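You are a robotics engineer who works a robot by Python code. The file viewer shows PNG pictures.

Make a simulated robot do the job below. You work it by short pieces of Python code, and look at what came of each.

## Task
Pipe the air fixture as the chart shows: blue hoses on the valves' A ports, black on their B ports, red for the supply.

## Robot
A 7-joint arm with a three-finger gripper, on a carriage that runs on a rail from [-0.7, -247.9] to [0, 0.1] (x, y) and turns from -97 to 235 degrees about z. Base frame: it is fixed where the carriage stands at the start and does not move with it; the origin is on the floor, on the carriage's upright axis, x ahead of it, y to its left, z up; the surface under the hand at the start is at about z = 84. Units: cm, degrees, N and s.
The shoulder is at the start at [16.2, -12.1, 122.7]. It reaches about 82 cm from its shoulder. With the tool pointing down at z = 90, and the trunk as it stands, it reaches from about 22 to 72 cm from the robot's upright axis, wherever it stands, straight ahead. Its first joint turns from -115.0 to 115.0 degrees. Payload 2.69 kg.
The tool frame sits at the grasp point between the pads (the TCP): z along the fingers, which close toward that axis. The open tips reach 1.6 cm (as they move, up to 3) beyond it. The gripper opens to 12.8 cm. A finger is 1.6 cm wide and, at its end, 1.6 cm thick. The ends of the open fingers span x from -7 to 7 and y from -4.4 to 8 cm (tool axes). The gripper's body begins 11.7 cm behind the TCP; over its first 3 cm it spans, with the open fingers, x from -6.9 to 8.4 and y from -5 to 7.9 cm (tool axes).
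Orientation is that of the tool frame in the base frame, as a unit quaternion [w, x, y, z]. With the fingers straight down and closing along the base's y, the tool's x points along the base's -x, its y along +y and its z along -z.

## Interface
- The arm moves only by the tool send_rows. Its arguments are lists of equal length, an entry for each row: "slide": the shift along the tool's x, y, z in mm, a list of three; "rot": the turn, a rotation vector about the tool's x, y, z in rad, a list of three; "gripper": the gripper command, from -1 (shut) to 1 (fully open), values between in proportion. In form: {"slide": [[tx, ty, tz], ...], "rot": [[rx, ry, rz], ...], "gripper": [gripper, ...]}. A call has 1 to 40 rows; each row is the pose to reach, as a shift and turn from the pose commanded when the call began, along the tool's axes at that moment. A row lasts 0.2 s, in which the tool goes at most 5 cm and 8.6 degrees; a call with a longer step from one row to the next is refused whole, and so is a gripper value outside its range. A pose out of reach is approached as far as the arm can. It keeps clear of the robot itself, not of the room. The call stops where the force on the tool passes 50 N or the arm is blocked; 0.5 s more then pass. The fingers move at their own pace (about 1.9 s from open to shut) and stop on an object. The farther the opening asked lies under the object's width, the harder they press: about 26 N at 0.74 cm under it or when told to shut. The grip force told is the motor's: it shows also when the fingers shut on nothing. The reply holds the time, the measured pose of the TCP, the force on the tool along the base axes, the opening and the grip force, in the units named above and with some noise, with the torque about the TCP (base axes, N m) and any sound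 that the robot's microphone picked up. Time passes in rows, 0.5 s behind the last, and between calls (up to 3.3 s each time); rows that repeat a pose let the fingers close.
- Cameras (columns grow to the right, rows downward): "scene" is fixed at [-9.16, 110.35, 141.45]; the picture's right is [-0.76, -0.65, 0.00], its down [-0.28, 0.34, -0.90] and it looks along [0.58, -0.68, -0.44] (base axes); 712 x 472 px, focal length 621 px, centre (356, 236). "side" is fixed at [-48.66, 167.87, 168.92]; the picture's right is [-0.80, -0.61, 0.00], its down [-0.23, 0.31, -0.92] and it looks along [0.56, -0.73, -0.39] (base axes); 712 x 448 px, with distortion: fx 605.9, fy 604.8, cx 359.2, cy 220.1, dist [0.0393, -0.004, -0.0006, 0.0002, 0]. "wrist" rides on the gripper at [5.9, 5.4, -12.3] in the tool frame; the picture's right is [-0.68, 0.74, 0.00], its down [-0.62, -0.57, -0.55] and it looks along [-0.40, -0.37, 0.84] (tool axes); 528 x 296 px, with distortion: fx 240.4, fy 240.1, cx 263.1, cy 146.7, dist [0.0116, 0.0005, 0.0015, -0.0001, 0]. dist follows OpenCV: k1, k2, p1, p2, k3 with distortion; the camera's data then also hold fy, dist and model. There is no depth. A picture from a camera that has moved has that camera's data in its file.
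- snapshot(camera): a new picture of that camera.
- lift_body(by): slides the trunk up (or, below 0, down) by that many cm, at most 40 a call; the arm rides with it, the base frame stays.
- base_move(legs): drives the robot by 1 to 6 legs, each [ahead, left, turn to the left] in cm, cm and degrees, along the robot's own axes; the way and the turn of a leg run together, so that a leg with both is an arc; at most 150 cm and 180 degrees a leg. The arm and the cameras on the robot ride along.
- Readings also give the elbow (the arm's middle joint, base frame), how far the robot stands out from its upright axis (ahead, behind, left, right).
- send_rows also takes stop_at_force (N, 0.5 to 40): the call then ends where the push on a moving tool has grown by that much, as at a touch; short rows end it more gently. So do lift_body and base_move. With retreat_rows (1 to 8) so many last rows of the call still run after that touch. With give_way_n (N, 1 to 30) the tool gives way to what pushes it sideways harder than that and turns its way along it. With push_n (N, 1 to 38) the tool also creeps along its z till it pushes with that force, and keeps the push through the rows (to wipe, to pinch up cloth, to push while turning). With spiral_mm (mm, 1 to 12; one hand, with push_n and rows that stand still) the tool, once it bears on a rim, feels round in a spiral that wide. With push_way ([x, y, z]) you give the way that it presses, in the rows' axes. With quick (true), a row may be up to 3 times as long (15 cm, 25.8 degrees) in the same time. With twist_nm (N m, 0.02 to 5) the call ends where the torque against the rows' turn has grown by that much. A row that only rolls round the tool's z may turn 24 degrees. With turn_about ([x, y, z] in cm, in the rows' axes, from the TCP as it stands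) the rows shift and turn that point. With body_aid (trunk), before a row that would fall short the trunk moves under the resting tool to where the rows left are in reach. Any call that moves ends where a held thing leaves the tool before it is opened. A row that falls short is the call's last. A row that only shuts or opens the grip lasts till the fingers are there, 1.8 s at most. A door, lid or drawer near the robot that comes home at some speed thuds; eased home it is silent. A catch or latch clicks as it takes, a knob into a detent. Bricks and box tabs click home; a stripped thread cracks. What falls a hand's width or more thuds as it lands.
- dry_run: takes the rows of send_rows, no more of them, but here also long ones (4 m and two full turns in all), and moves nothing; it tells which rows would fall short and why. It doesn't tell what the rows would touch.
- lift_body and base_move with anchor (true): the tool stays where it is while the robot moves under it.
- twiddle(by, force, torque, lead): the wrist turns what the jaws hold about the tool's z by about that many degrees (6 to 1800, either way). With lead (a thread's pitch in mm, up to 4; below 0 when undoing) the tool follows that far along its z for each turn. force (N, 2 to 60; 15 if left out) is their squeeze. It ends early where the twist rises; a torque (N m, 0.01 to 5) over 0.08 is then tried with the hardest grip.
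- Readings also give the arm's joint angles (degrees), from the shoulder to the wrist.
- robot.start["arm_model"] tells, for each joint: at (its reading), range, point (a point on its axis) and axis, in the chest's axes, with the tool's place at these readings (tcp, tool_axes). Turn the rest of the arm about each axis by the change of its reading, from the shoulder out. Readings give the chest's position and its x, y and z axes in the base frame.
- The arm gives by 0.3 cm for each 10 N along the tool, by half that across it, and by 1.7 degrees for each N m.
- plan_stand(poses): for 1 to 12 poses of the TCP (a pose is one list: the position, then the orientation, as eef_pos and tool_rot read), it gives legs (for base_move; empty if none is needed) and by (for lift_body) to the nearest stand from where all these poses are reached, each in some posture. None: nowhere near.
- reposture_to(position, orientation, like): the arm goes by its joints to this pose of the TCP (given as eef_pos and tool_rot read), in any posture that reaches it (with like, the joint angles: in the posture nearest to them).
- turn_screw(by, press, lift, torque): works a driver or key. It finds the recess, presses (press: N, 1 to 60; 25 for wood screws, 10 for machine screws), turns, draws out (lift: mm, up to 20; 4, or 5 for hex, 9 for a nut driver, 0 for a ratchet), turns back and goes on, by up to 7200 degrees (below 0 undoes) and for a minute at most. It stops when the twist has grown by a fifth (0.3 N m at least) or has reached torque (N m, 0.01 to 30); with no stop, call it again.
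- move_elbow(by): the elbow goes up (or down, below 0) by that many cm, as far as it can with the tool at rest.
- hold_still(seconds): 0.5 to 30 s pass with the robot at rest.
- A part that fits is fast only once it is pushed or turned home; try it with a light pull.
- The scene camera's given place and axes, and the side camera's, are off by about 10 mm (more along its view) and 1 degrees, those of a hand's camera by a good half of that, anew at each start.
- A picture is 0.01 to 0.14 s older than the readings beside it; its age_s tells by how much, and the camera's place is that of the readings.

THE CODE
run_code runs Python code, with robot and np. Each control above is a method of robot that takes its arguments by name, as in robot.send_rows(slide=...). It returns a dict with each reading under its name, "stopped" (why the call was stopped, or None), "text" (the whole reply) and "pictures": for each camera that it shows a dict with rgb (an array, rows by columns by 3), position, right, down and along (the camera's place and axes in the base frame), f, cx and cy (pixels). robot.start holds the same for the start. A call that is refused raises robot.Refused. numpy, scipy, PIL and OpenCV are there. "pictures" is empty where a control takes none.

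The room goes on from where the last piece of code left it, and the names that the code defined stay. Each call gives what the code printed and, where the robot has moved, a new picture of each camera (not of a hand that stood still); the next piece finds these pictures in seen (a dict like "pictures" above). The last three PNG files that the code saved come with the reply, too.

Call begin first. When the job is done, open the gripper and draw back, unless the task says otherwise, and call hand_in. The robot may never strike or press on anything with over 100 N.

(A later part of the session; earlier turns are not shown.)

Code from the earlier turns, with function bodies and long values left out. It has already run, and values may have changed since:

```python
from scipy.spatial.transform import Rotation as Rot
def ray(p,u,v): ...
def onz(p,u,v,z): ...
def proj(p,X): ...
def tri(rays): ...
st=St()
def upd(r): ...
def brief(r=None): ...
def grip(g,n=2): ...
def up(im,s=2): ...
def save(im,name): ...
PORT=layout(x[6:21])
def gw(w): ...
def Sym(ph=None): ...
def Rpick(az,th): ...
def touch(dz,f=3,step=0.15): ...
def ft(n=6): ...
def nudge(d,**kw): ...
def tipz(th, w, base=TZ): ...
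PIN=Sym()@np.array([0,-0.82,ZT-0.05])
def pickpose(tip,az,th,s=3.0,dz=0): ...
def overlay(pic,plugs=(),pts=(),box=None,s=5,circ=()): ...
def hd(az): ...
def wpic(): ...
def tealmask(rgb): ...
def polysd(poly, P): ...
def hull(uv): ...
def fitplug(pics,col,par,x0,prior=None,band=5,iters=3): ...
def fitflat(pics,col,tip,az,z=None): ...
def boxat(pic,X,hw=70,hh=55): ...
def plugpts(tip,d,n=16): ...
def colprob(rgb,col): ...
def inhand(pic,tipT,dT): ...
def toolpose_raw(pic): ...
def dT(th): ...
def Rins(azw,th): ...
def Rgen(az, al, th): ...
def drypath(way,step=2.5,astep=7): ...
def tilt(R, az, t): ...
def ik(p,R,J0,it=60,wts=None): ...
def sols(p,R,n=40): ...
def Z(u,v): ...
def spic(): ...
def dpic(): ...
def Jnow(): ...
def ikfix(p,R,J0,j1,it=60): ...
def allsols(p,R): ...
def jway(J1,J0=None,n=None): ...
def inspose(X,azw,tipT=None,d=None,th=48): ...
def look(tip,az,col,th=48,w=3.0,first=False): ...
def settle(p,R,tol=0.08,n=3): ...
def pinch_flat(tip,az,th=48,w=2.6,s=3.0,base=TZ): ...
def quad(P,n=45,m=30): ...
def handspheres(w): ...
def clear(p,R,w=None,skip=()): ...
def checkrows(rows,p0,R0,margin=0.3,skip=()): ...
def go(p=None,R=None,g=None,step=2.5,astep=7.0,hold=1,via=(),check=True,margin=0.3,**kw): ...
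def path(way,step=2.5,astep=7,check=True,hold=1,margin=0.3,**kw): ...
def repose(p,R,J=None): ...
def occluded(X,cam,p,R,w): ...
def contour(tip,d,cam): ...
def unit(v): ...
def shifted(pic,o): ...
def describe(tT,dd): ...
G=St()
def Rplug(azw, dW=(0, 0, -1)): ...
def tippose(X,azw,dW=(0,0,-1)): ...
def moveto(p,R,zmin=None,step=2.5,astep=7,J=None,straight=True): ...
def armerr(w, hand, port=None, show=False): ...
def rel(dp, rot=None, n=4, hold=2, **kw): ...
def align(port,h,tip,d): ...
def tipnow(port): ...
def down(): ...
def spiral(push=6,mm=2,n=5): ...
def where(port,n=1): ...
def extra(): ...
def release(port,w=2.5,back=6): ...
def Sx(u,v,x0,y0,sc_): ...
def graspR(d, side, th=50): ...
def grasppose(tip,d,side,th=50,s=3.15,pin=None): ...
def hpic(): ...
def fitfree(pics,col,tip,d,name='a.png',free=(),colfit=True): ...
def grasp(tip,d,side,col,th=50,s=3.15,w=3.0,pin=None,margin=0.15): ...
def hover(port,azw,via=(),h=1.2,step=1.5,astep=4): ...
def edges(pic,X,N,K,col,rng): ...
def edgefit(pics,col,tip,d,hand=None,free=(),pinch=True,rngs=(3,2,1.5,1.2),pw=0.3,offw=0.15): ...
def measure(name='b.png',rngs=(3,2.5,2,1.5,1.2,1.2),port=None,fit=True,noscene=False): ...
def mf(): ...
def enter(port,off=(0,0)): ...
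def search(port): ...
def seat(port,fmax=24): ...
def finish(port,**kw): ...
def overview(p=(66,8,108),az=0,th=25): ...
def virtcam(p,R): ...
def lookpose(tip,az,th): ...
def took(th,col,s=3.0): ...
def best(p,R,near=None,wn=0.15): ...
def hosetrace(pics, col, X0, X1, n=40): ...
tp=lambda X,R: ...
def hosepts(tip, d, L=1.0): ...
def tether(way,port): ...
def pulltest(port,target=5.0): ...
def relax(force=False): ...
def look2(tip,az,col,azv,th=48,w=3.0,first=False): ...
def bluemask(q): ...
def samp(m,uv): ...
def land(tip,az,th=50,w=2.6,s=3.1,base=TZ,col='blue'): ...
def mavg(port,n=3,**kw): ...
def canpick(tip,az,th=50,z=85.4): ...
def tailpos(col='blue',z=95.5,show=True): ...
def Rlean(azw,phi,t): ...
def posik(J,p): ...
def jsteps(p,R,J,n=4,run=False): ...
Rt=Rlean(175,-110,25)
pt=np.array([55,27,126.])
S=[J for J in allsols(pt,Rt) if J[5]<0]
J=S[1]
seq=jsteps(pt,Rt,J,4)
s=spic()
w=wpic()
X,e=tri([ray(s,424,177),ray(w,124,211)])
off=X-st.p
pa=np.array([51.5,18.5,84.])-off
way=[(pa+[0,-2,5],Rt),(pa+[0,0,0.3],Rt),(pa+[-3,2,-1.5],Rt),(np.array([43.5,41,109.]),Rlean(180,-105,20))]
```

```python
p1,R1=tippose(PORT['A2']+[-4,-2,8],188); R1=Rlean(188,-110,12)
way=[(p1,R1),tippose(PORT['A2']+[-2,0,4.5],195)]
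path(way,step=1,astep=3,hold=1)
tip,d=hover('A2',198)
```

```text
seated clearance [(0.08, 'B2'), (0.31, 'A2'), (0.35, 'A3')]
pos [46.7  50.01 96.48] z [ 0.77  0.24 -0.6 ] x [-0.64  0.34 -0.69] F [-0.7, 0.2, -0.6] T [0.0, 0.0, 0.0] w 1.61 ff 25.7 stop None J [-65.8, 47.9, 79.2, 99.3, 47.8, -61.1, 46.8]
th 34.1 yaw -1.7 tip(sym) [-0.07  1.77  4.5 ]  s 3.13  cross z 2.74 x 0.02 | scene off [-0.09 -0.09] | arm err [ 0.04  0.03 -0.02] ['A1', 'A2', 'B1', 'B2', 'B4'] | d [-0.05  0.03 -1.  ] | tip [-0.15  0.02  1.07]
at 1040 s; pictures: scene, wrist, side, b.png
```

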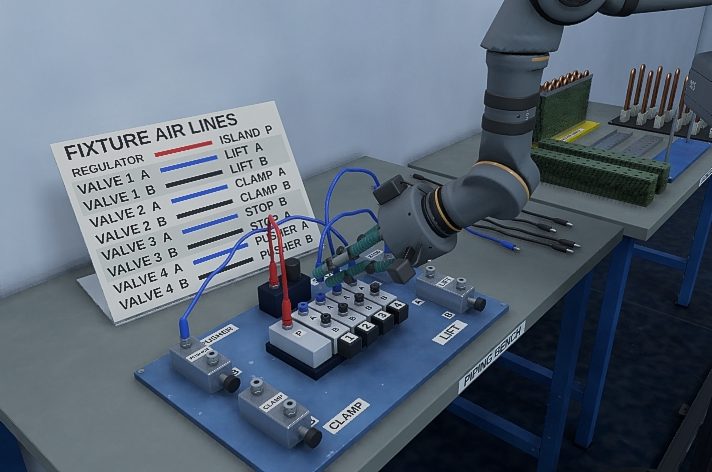

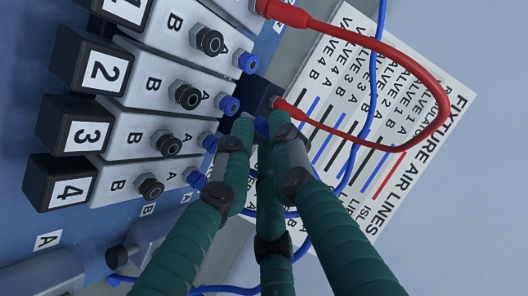

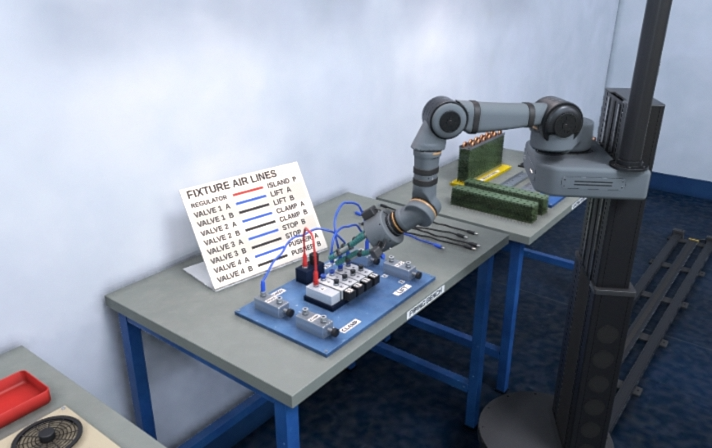

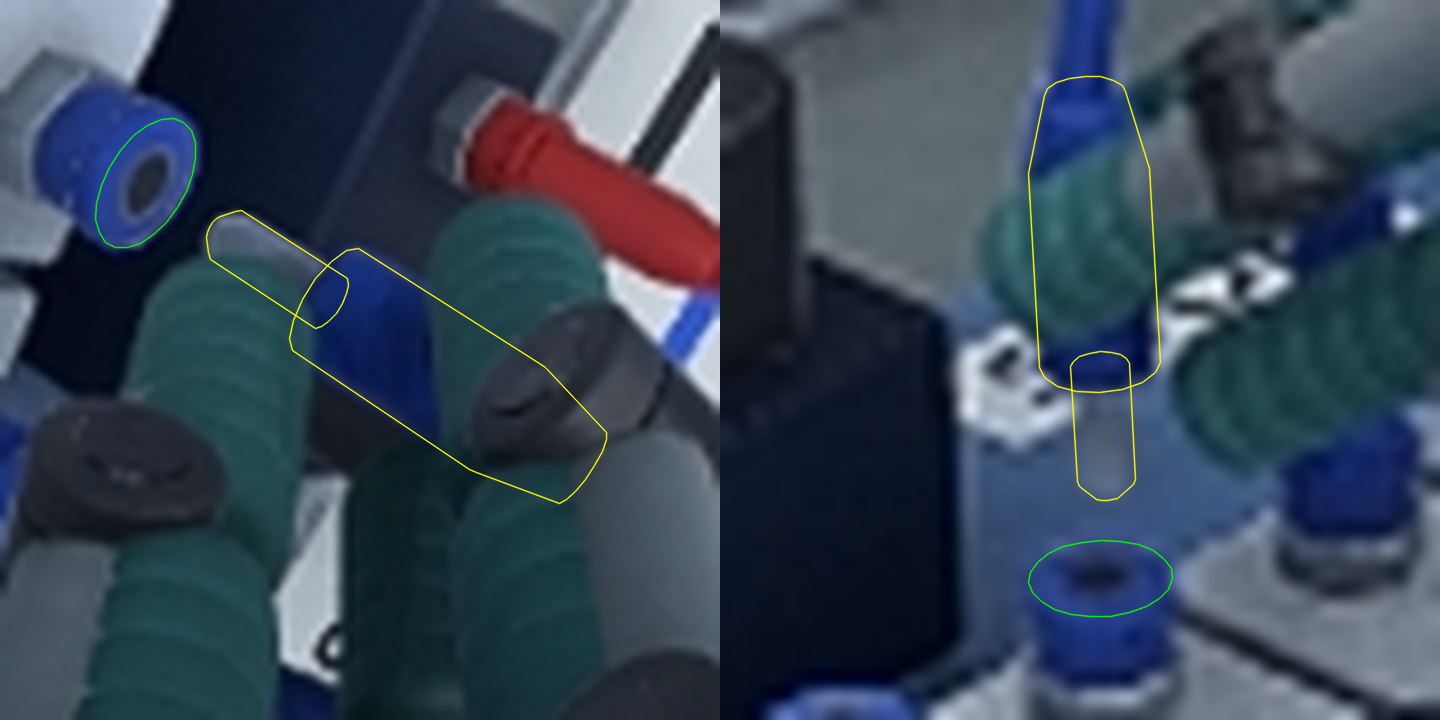

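```python
def pivot(ang,n=4):
    R=st.R.copy(); pin=G.tip-3.13*G.d; dW=R@G.d; ax=unit(np.cross(-R[:,2],-dW))
    sl=[];ro=[]
    for k in range(1,n+1):
        rv=ax*np.radians(ang)*k/n; Q=Rot.from_rotvec(rv).as_matrix(); arm=R@pin
        sl.append((R.T@(arm-Q@arm)*10).tolist()); ro.append((R.T@rv).tolist())
    sl+=[sl[-1]]*2; ro+=[ro[-1]]*2
    upd(robot.send_rows(slide=sl,rot=ro,gripper=[st.g]*len(sl)))
    G.d=(Q@R).T@dW; G.tip=pin+3.13*G.d
align('A2',0.8,tip,d); tip,d=mavg('A2',2); print(clear(st.p-[0,0,1.6],st.R)[:3])
ok=search('A2')
if ok:
    rel([0,0,-0.3],n=2,hold=2); print(where('A2'),mf())
    for k in range(2):
        pivot(3); print(mf(),st.r['width']); tip,d=measure(port='A2')
```

```text
th 33.8 yaw -1.8 tip(sym) [-0.07  1.78  4.49]  s 3.13  cross z 2.75 x 0.03 | scene off [-0.09 -0.08] | arm err [ 0.11 -0.01  0.08] ['A1', 'A2', 'B1', 'B4'] | d [-0.    0.01 -1.  ] | tip [0.01 0.02 0.84]
th 33.8 yaw -1.8 tip(sym) [-0.07  1.78  4.5 ]  s 3.13  cross z 2.76 x 0.03 | scene off [-0.09 -0.07] | arm err [ 0.12 -0.01  0.08] ['A1', 'A2', 'B1', 'B4'] | d [-0.    0.01 -1.  ] | tip [0.01 0.02 0.84]
avg th 33.8 yaw -1.8 tip(sym) [-0.07  1.78  4.49]  s 3.13  cross z 2.76 x 0.03 [0.01 0.02 0.84] [-0.    0.01 -1.  ]
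[(0.28, 'A2'), (0.56, 'A3'), (0.59, 'B2')]
aligned [ 0.03 -0.    0.28]
  [ 0.03 -0.02  0.06] [-0.09  0.1  -0.21]
  [ 0.02 -0.   -0.1 ] [ 0.01 -0.12 -0.07]
  [-0.04  0.01 -0.3 ] [0.24 0.34 0.13]
  [-0.05  0.02 -0.37] [-0.16 -0.42  1.28]
  [-0.06  0.02 -0.44] [-0.63 -0.27  2.49]
in at (0, 0)
[-0.04  0.02 -0.74] [-0.08 -1.    3.56]
[1.11 0.05 3.01] 1.61
th 38.4 yaw -0.1 tip(sym) [0.01 1.62 4.73]  s 3.11  cross z 2.80 x 0.02 | scene off [-0.04  0.03] | arm err [ 0.1  -0.06  0.07] ['A1', 'B1', 'B2', 'B4'] | d [ 0.03 -0.02 -1.  ] | tip [ 0.12 -0.03 -0.83]
[1.24 0.76 3.02] 1.61
th 42.0 yaw -2.5 tip(sym) [-0.12  1.45  4.82]  s 3.05  cross z 2.78 x 0.01 | scene off [0.  0.1] | arm err [ 0.03  0.08 -0.13] ['A1', 'B1', 'B2', 'B4'] | d [ 0.03  0.03 -1.  ] | tip [ 0.08  0.07 -0.78]
at 1059 s; pictures: scene, wrist, side, b.png
```

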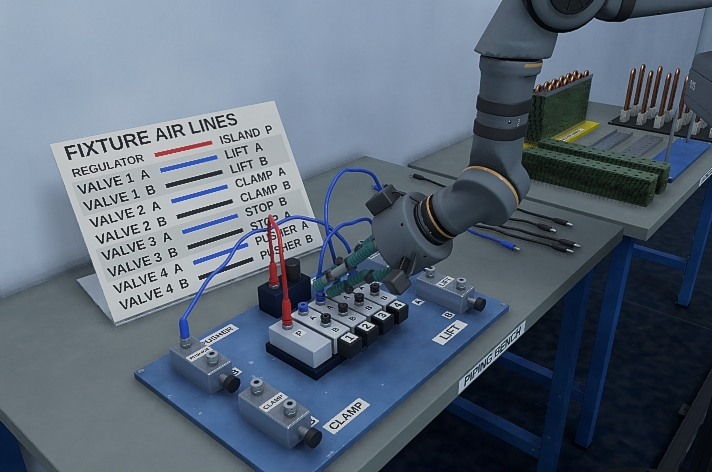

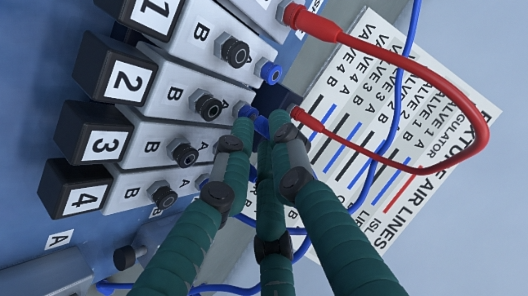

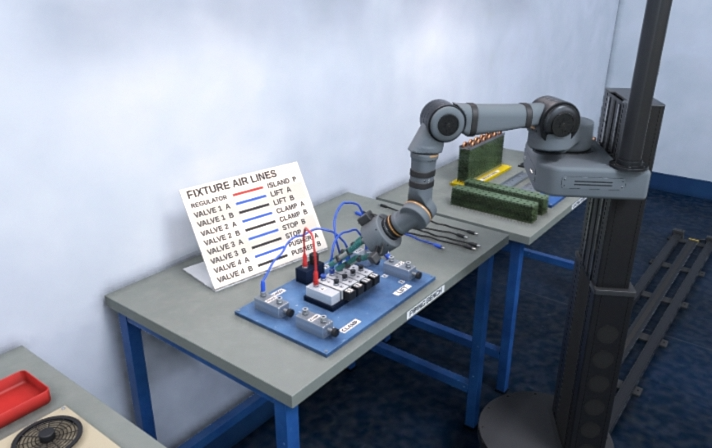

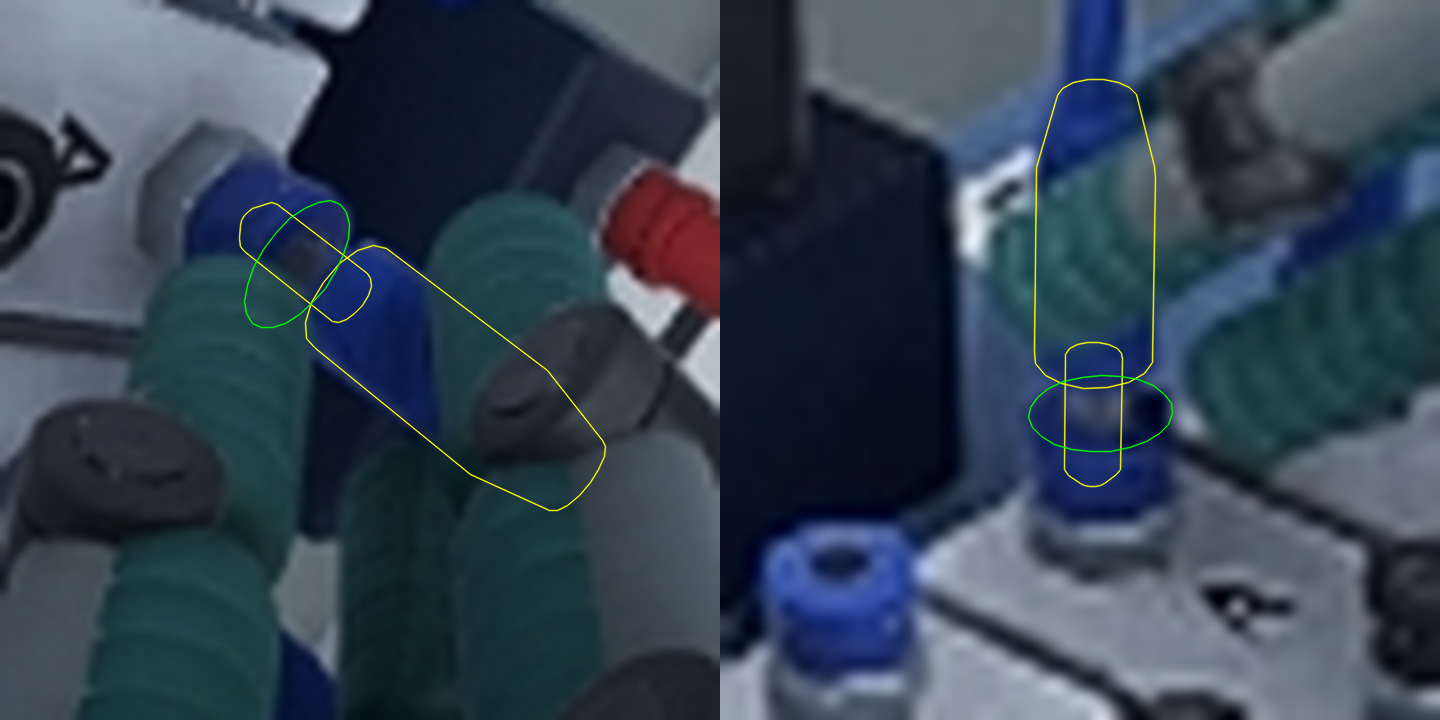

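```python
def setvertical():
    pin=G.tip-3.13*G.d; G.d=st.R.T@np.array([0,0,-1.]); G.tip=pin+3.13*G.d
def finish2(port,**kw):
    sn=seat(port); measure(port=port,fit=False)
    if not sn: print('NO SNAP'); return False
    ok=pulltest(port); print('holds',ok)
    if ok: release(port,**kw)
    return ok
setvertical(); pivot(4); setvertical(); print(describe(G.tip,G.d),where('A2'),mf(),clear(st.p-[0,0,0.8],st.R)[:3])
ok=finish2('A2',w=2.3)
```

```text
th 43.9 yaw -1.6 tip(sym) [-0.07  1.38  4.9 ]  s 3.05  cross z 2.78 x 0.01 [-0.07 -0.01 -0.8 ] [ 0.98 -0.36  3.77] [(0.43, 'A3'), (0.51, 'A2'), (0.52, 'B2')]
  [-0.05 -0.02 -0.82] [ 0.29 -0.78  6.76] 1.61 []
  [-0.05 -0.01 -0.89] [-0.33 -0.66  8.61] 1.61 []
  [-0.04 -0.01 -0.97] [-0.77 -1.35 11.23] 1.61 []
  [-0.03  0.03 -1.05] [-0.97 -1.51 14.82] 1.61 []
  [-0.    0.02 -1.39] [ 0.53 -0.97 11.97] 1.61 ['heard: snap']
th 43.9 yaw -1.6 tip(sym) [-0.07  1.38  4.9 ]  s 3.05  cross z 2.78 x 0.01 | scene off [0. 0.] | arm err [-0.12 -0.04 -0.  ] ['A1', 'B1', 'B2', 'B3', 'B4'] | d [ 0.01  0.01 -1.  ] | tip [-0.01  0.03 -1.39]
unloaded [-0.06 -0.   -1.4 ] [1.62 0.39 1.57]
pull [-0.06 -0.01 -1.39] [-0.87  0.7  -5.37] []
holds True
open 2.31 [-0.25, -0.09, 0.16] []
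pos [42.78 48.88 98.36] z [ 0.69  0.2  -0.69] x [-0.72  0.29 -0.64] F [0.5, -0.1, 0.3] T [0.0, 0.01, 0.0] w 2.31 ff 0.1 stop None J [-66.8, 46.2, 69.8, 109.2, 49.8, -52.6, 41.1]
at 1073 s; pictures: scene, wrist, side, b.png
```

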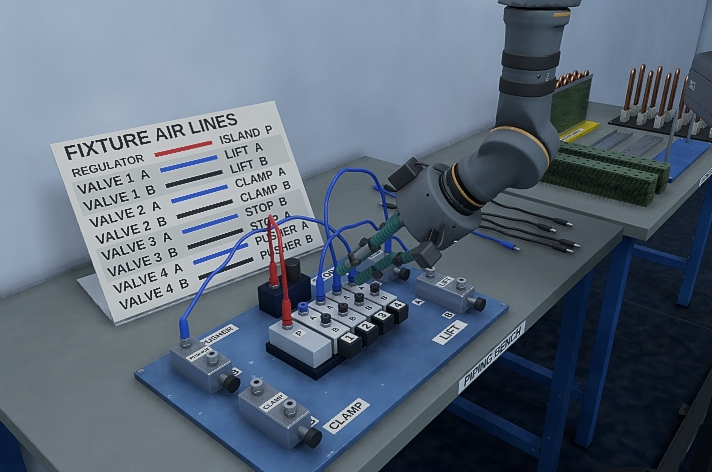

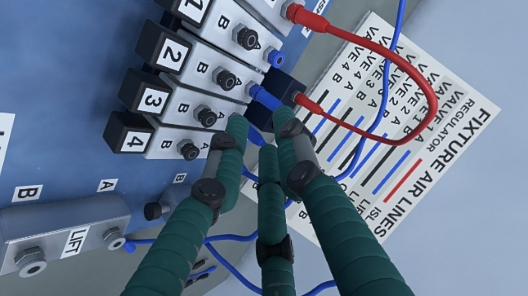

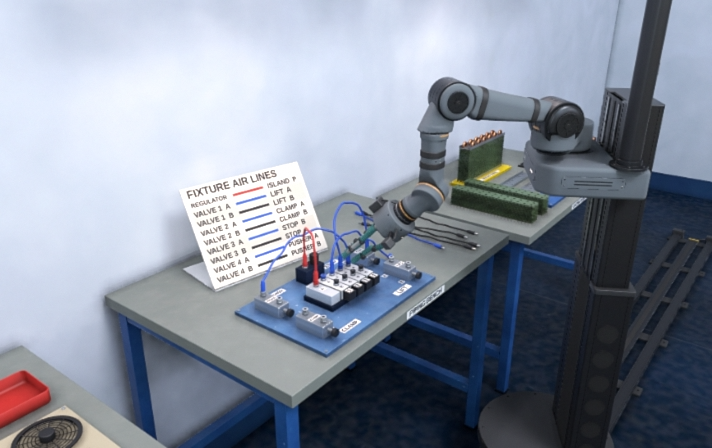

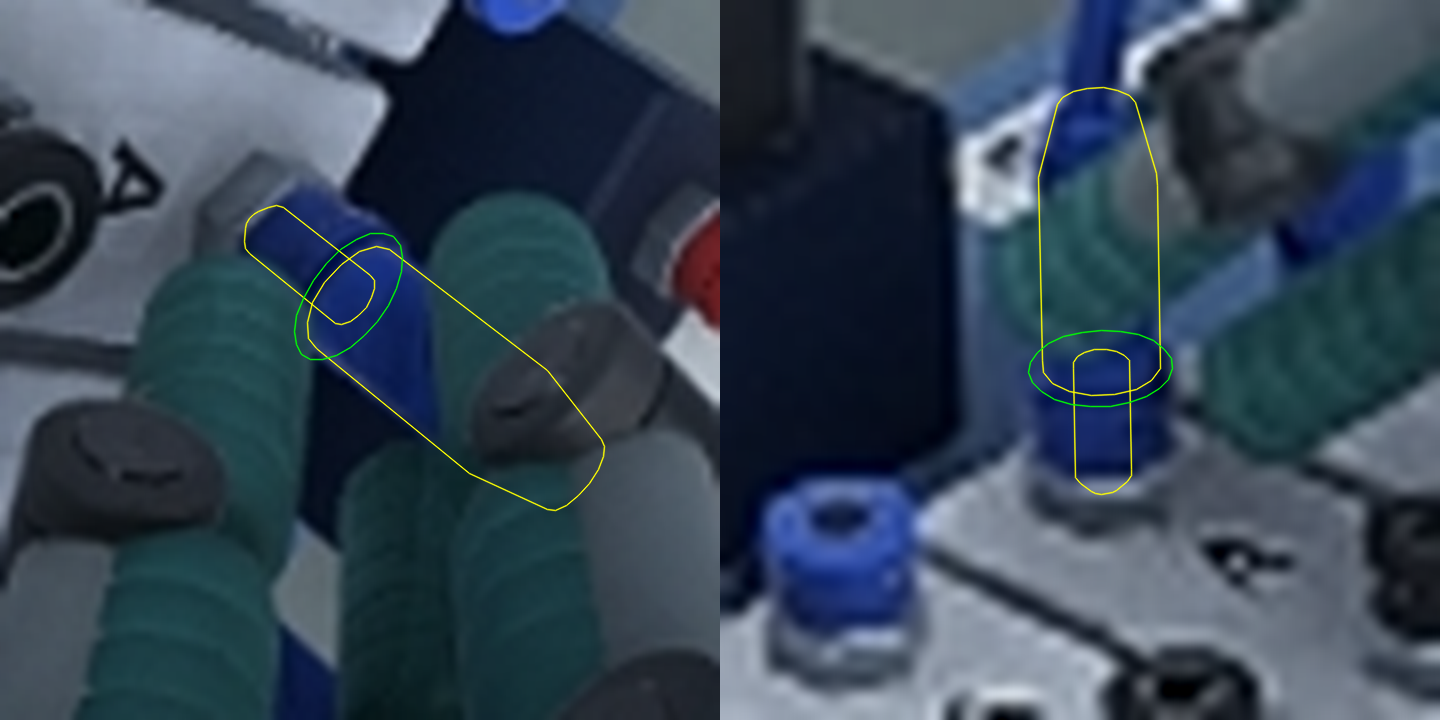

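```python
go(st.p+[-2,-1,10],step=2); st.g=gw(3)
go([42,36,115],Rpick(-120,-10),step=2.5); go([46,24,112],Rpick(-45,15),step=2.5); brief()
w1=hpic(); s=spic(); save(up(w1['rgb'],2),'a.png'); save(up(s['rgb'][150:330,290:510],5),'b.png')
```

```text
pos [ 46.05  24.27 112.02] z [ 0.17 -0.18 -0.97] x [ 0.24 -0.95  0.22] F [-0.9, 0.1, -0.3] T [0.01, 0.03, -0.01] w 2.96 ff 0.0 stop None J [-2.4, -5.1, 26.0, 128.7, -40.6, 31.9, -45.9]
at 1080 s; pictures: scene, wrist, side, a.png, b.png
```

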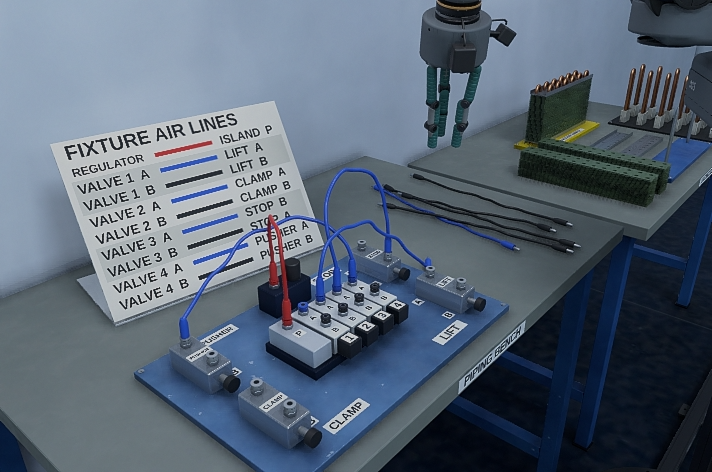

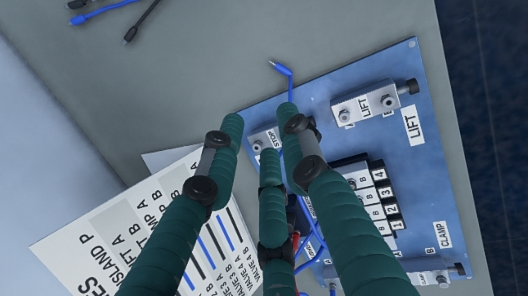

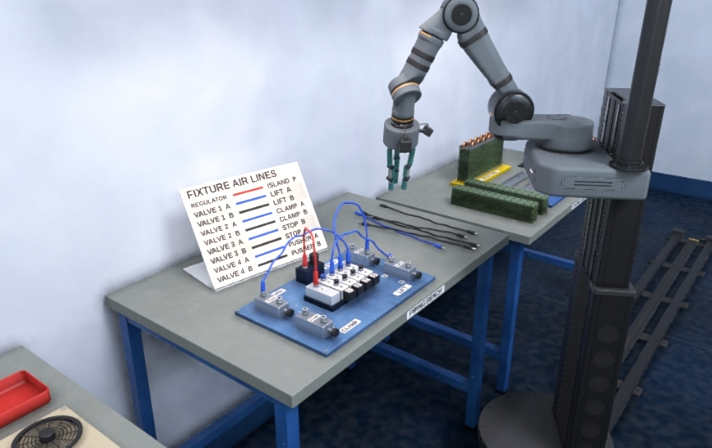

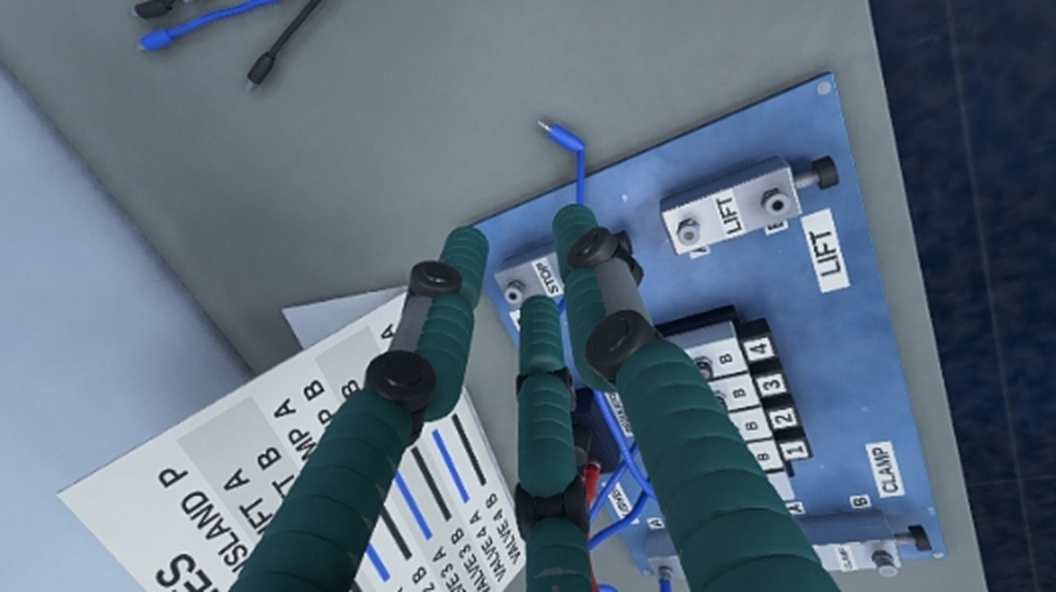

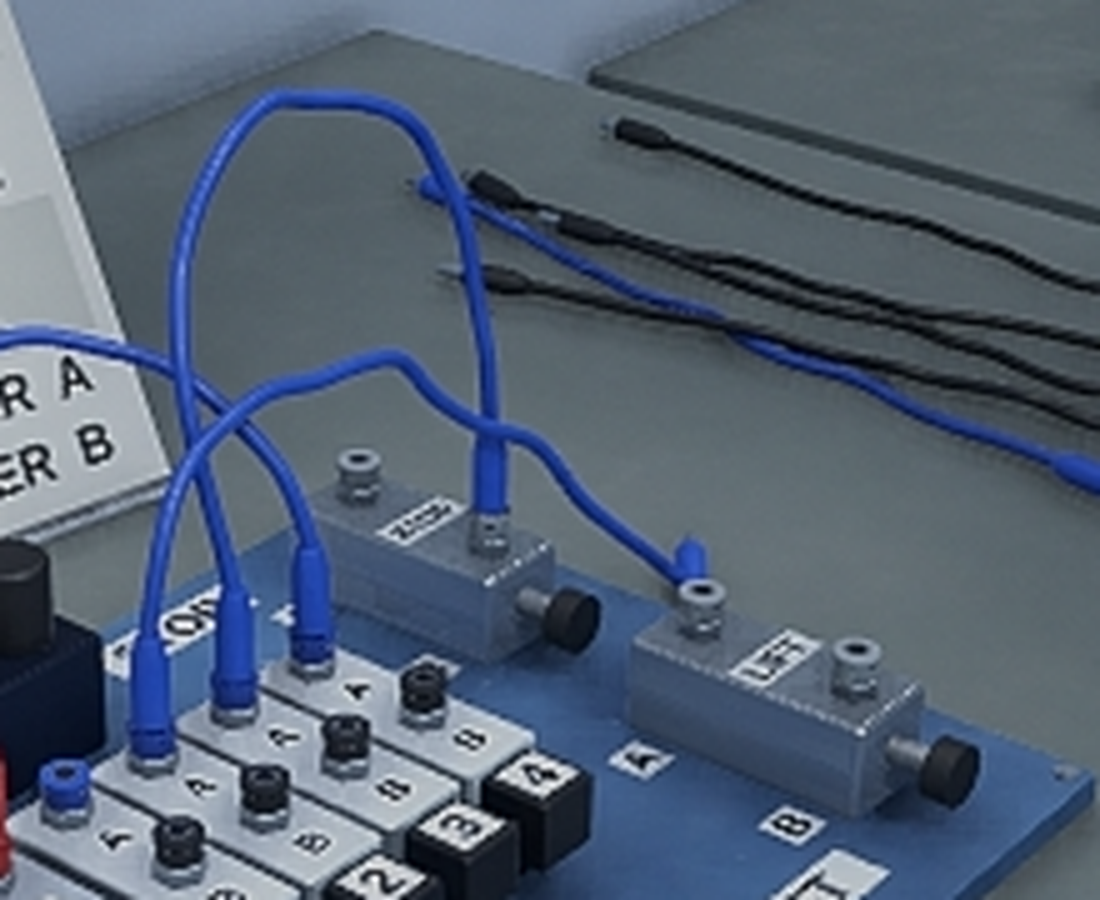

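```python
t0=onz(w1,269,61,84.7); r0=onz(w1,291,74,84.4); az0=np.degrees(np.arctan2(*(t0-r0)[1::-1])); print(t0,r0,az0)
for th in (46,50,53):
    print(th,canpick(t0[:2],az0,th,84.5))
pl,Rl=lookpose(np.r_[t0[:2],84.5],az0,50); print(pl,clear(pl,Rl,3)[:3],best(pl,Rl))
print(drypath([(pl+[0,-2,8],Rl),(pl,Rl),pickpose(np.r_[t0[:2],84.5],az0,50,3.1)]))
```

```text
[50.5  20.62 84.7 ] [48.08 24.05 84.4 ] -54.86946196315267
46 (15, array([-30.,  15.,  93.,  83., -90.,  55.,  10.]), [(0.58, 'cylS'), (0.69, 'rodS')])
50 (14, array([-30.,  12.,  96.,  78., -88.,  60.,   7.]), [(0.27, 'rodS'), (0.63, 'cylS')])
53 (14, array([-30.,  10.,  99.,  74., -87.,  65.,   4.]), [(-0.01, 'rodS'), (0.7, 'cylS')])
[50.34 22.58 93.99] [(3.06, 'SB'), (5.68, 'cylS'), (6.66, 'plate')] [  0.   -25.91  82.23  91.25 -80.53  61.56   5.77]
every row is in reach
at 1080 s; pictures: scene, wrist, side
```

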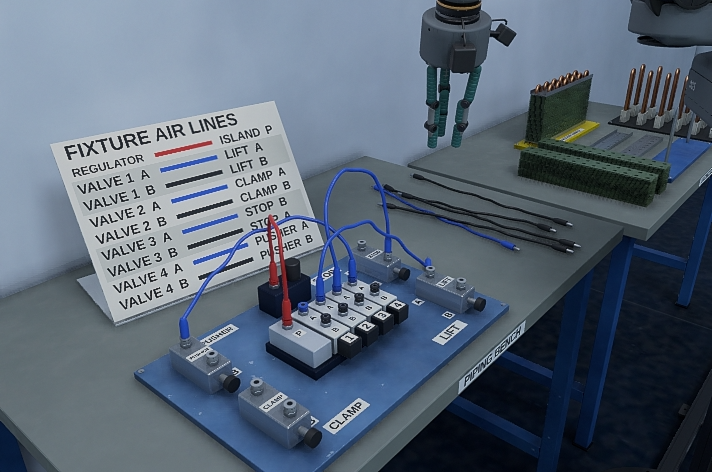

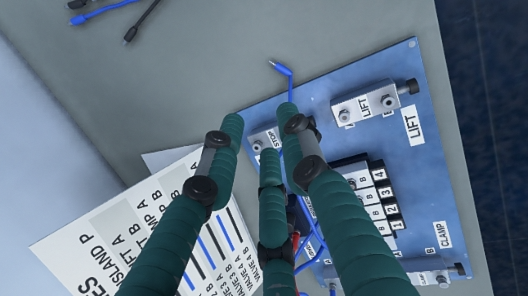

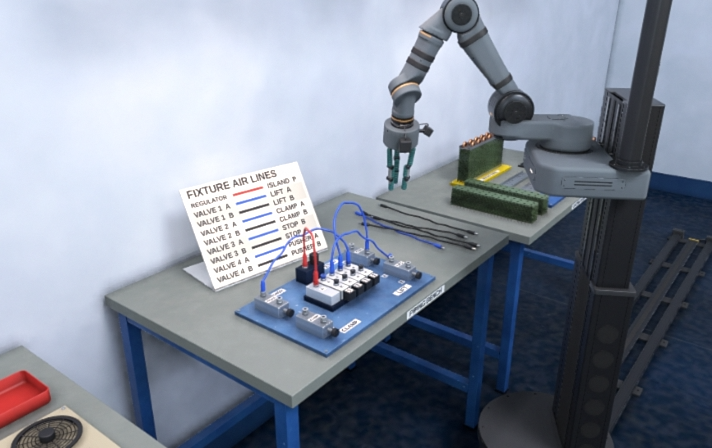

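```python
print(canpick(t0[:2],az0,42,84.5))
pl,Rl=lookpose(np.r_[t0[:2],84.5],az0,43); print(pl)
go(pl+[-2,-4,7],Rl,step=2,hold=2); wa=hpic()
go(pl+[-1.5,-3,1],Rl,step=1.5,hold=2); wb=hpic(); brief()
tip,d=fitfree([w1,wa,wb],'blue',t0,unit(hd(az0)+[0,0,0.1]))
```

```text
(16, array([ -30.,   17.,   89.,   88.,  114.,  -49., -141.]), [(0.65, 'cylS'), (1.15, 'rodS')])
[52.16 23.47 94.18]
pos [50.65 20.56 95.23] z [ 0.39 -0.55 -0.73] x [-0.04 -0.81  0.59] F [-0.1, -0.2, 0.0] T [0.02, 0.03, -0.01] w 2.96 ff 0.0 stop None J [-4.8, -12.8, 73.9, 105.6, -90.2, 49.9, 16.2]
plug [50.88 20.48 83.3 ] [ 0.61 -0.77 -0.18] incl 10 az -52
at 1083 s; pictures: scene, wrist, side, a.png
```

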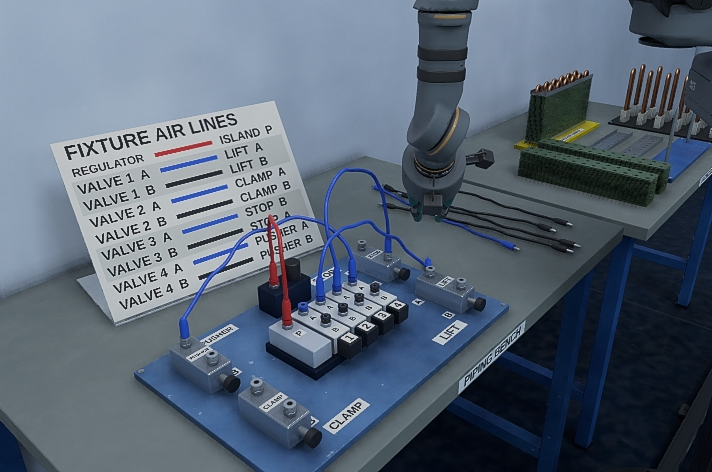

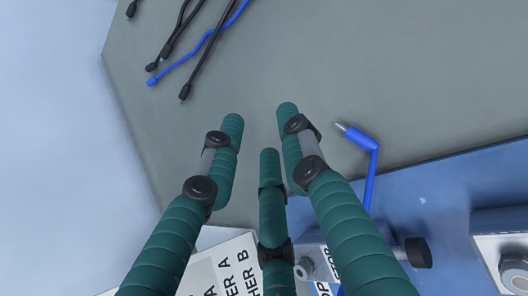

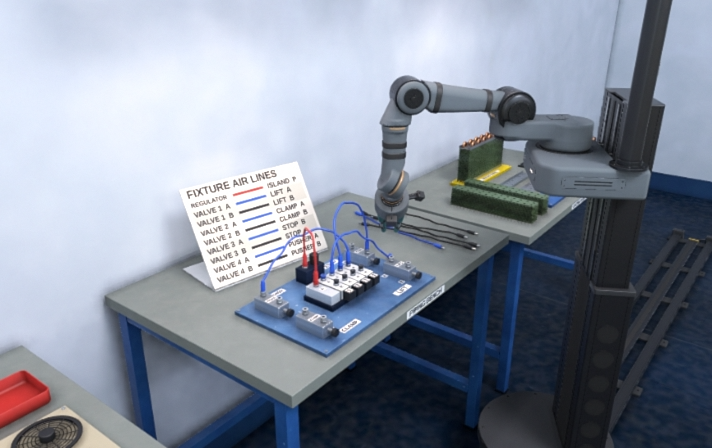

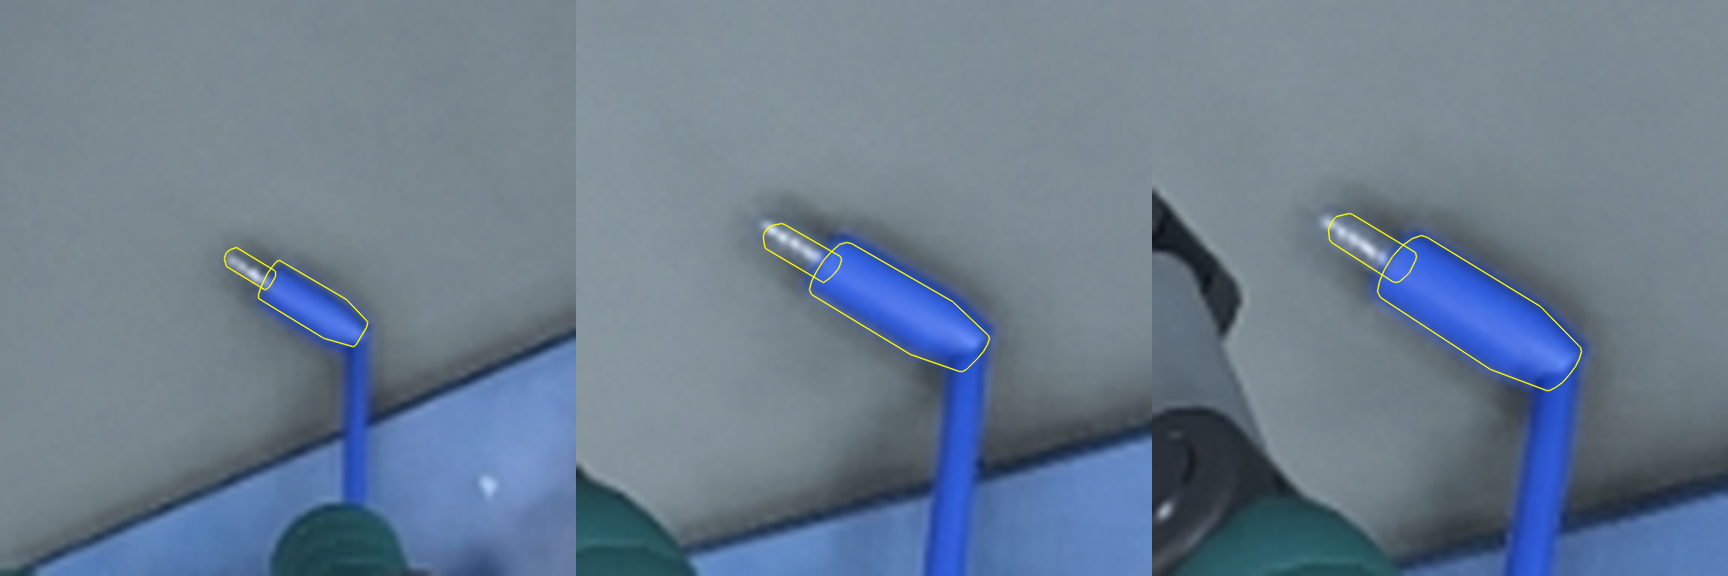

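```python
tip,az,e=fitflat([wb],'blue',np.r_[t0[:2],84.5],az0); print(tip,az,e)
tip=tip+0.1*hd(az)
print(land(tip,az,45)); brief()
```

```text
[50.45 20.31 84.5 ] -55.75967710139453 0.258221365720192
STOPPED stopped in row 8: the force on the tool changed by as much as was asked; the commanded pose now lies on the row's line, as far along as the tool got
touch at [48.11 23.84 87.23] expected [47.93 24.01] 87.29
True
pos [48.1  23.83 87.21] z [ 0.4  -0.59 -0.7 ] x [-0.07 -0.79  0.62] F [0.3, -0.3, 7.3] T [-0.03, 0.04, 0.0] w 2.56 ff 0.0 stop None J [-11.6, -11.5, 91.6, 84.9, -82.1, 54.2, 11.2]
at 1089 s; pictures: scene, wrist, side, a.png
```

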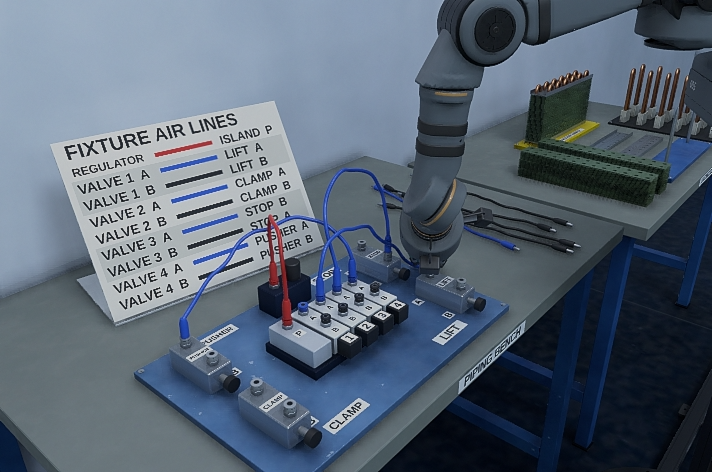

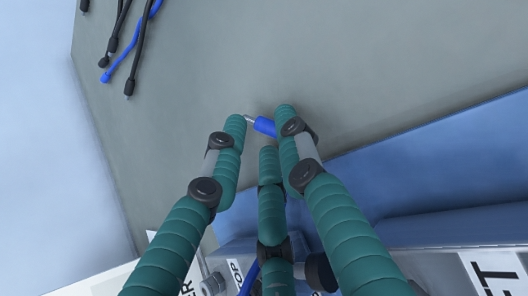

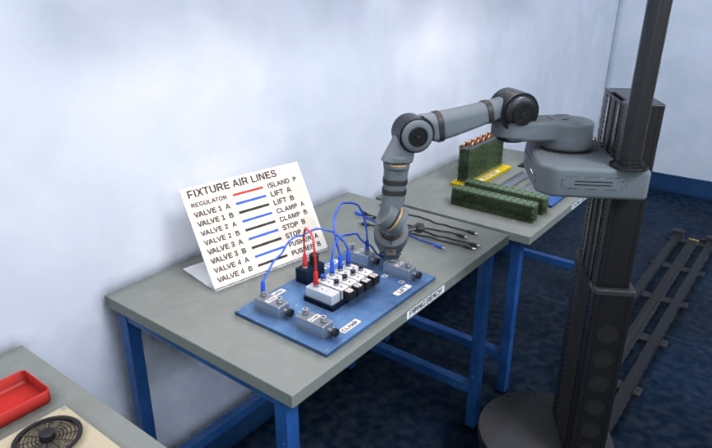

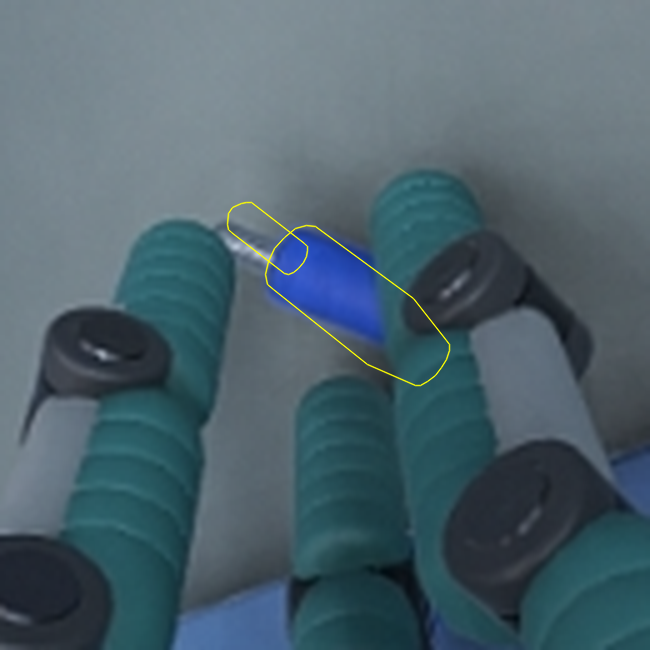

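```python
def refit(tip,az,col,zt=84.5):
    w=hpic(); p_,R_=toolpose_raw(w)
    t1,d1,offs=edgefit([w],col,np.array(tip,float),hd(az),(p_,R_,st.r['width']),pinch=False,rngs=(4,3,2,1.5,1.2),pw=1.0)
    t1f=onz(w,*proj(w,t1[None])[0],zt); r1f=onz(w,*proj(w,(t1-3*d1)[None])[0],84.5); az1=np.degrees(np.arctan2(*(t1f-r1f)[1::-1]))
    print('refit',t1f,round(az1,1),'len',np.linalg.norm(t1f-r1f).round(2))
    save(overlay(w,[(t1,d1)],box=(200,70,330,200),s=5),'a.png'); return np.r_[r1f[:2],84.5]+3*hd(az1),az1
def follow(tip,az,th,s=3.1,w=2.6):
    p,R=pickpose(tip,az,th,s); z=tipz(th,w)-0.15
    go(np.r_[st.p[:2],z+0.45],step=0.3,check=False,hold=0)
    go(np.r_[p[:2],z+0.4],R,step=0.2,astep=2,check=False,hold=2); settle(np.r_[p[:2],z+0.4],R)
    go(np.r_[p[:2],z],R,step=0.2,check=False,hold=1)
tip,az=refit(tip+0.3*hd(az+90),az+11,'blue')
follow(tip,az,46); tip,az=refit(tip,az,'blue'); brief()
```

```text
refit [50.93 20.62 84.5 ] -41.6 len 2.71
refit [51.25 20.72 84.5 ] -33.8 len 2.97
pos [47.67 23.42 87.38] z [ 0.53 -0.48 -0.69] x [ 0.12 -0.77  0.62] F [1.4, 1.6, 6.4] T [0.14, -0.13, 0.03] w 2.56 ff 0.0 stop None J [-6.4, -21.5, 91.1, 97.0, -101.3, 52.6, 27.1]
at 1093 s; pictures: scene, wrist, side, a.png
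```

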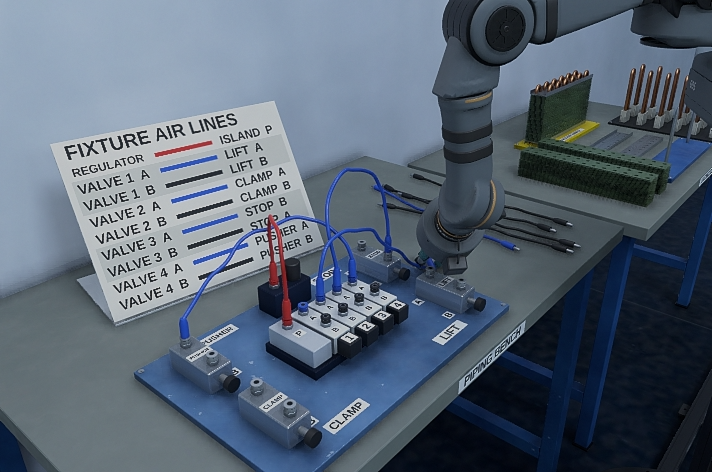

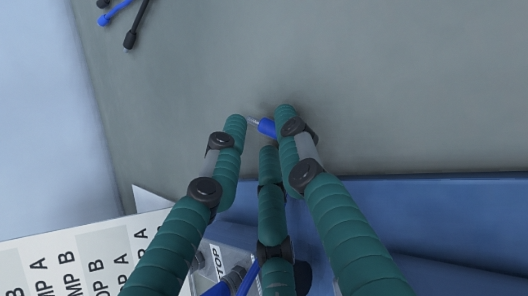

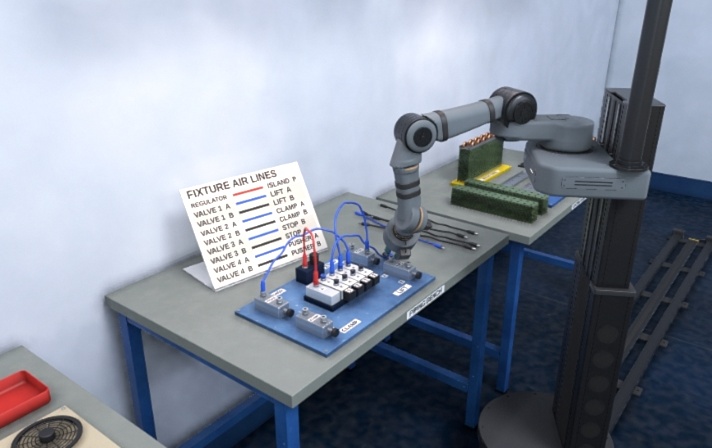

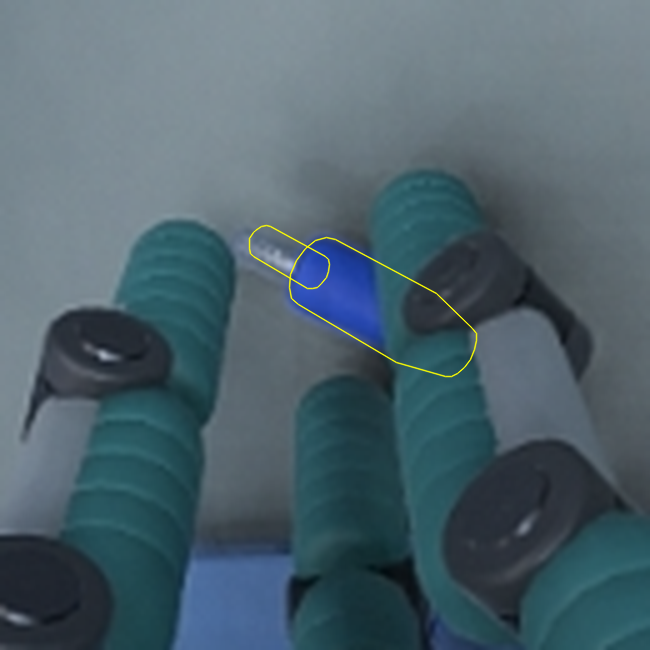

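```python
go(st.p+[0,0,0.05],step=0.2,check=False,hold=1)
grip(-1,3); brief(); G.d=dT(34);G.tip=PIN+3.1*G.d;G.col='blue'
go(st.p+[0,0,9]-1.5*hd(-42),step=1,hold=3,check=False); brief(); tip,d=measure()
```

```text
pos [47.74 23.45 87.2 ] z [ 0.54 -0.48 -0.69] x [ 0.11 -0.77  0.63] F [-0.7, -0.4, -0.2] T [0.01, -0.04, -0.01] w 1.58 ff 25.5 stop None J [-6.5, -21.5, 91.4, 96.6, -101.2, 52.7, 27.1]
pos [46.65 24.33 96.25] z [ 0.54 -0.48 -0.69] x [ 0.11 -0.77  0.63] F [-0.8, 0.5, 0.5] T [-0.01, 0.0, -0.01] w 1.58 ff 25.4 stop None J [-6.8, -23.9, 73.4, 113.8, -97.7, 52.4, 26.1]
th 28.7 yaw 2.2 tip(sym) [0.1  1.61 3.87]  s 2.77  cross z 2.53 x -0.00 | scene off [ 0.05 -0.02] | arm err [0. 0. 0.] [] | d [ 0.73 -0.61  0.3 ] | tip [49.66 21.84 94.8 ]
at 1097 s; pictures: scene, wrist, side, b.png
```

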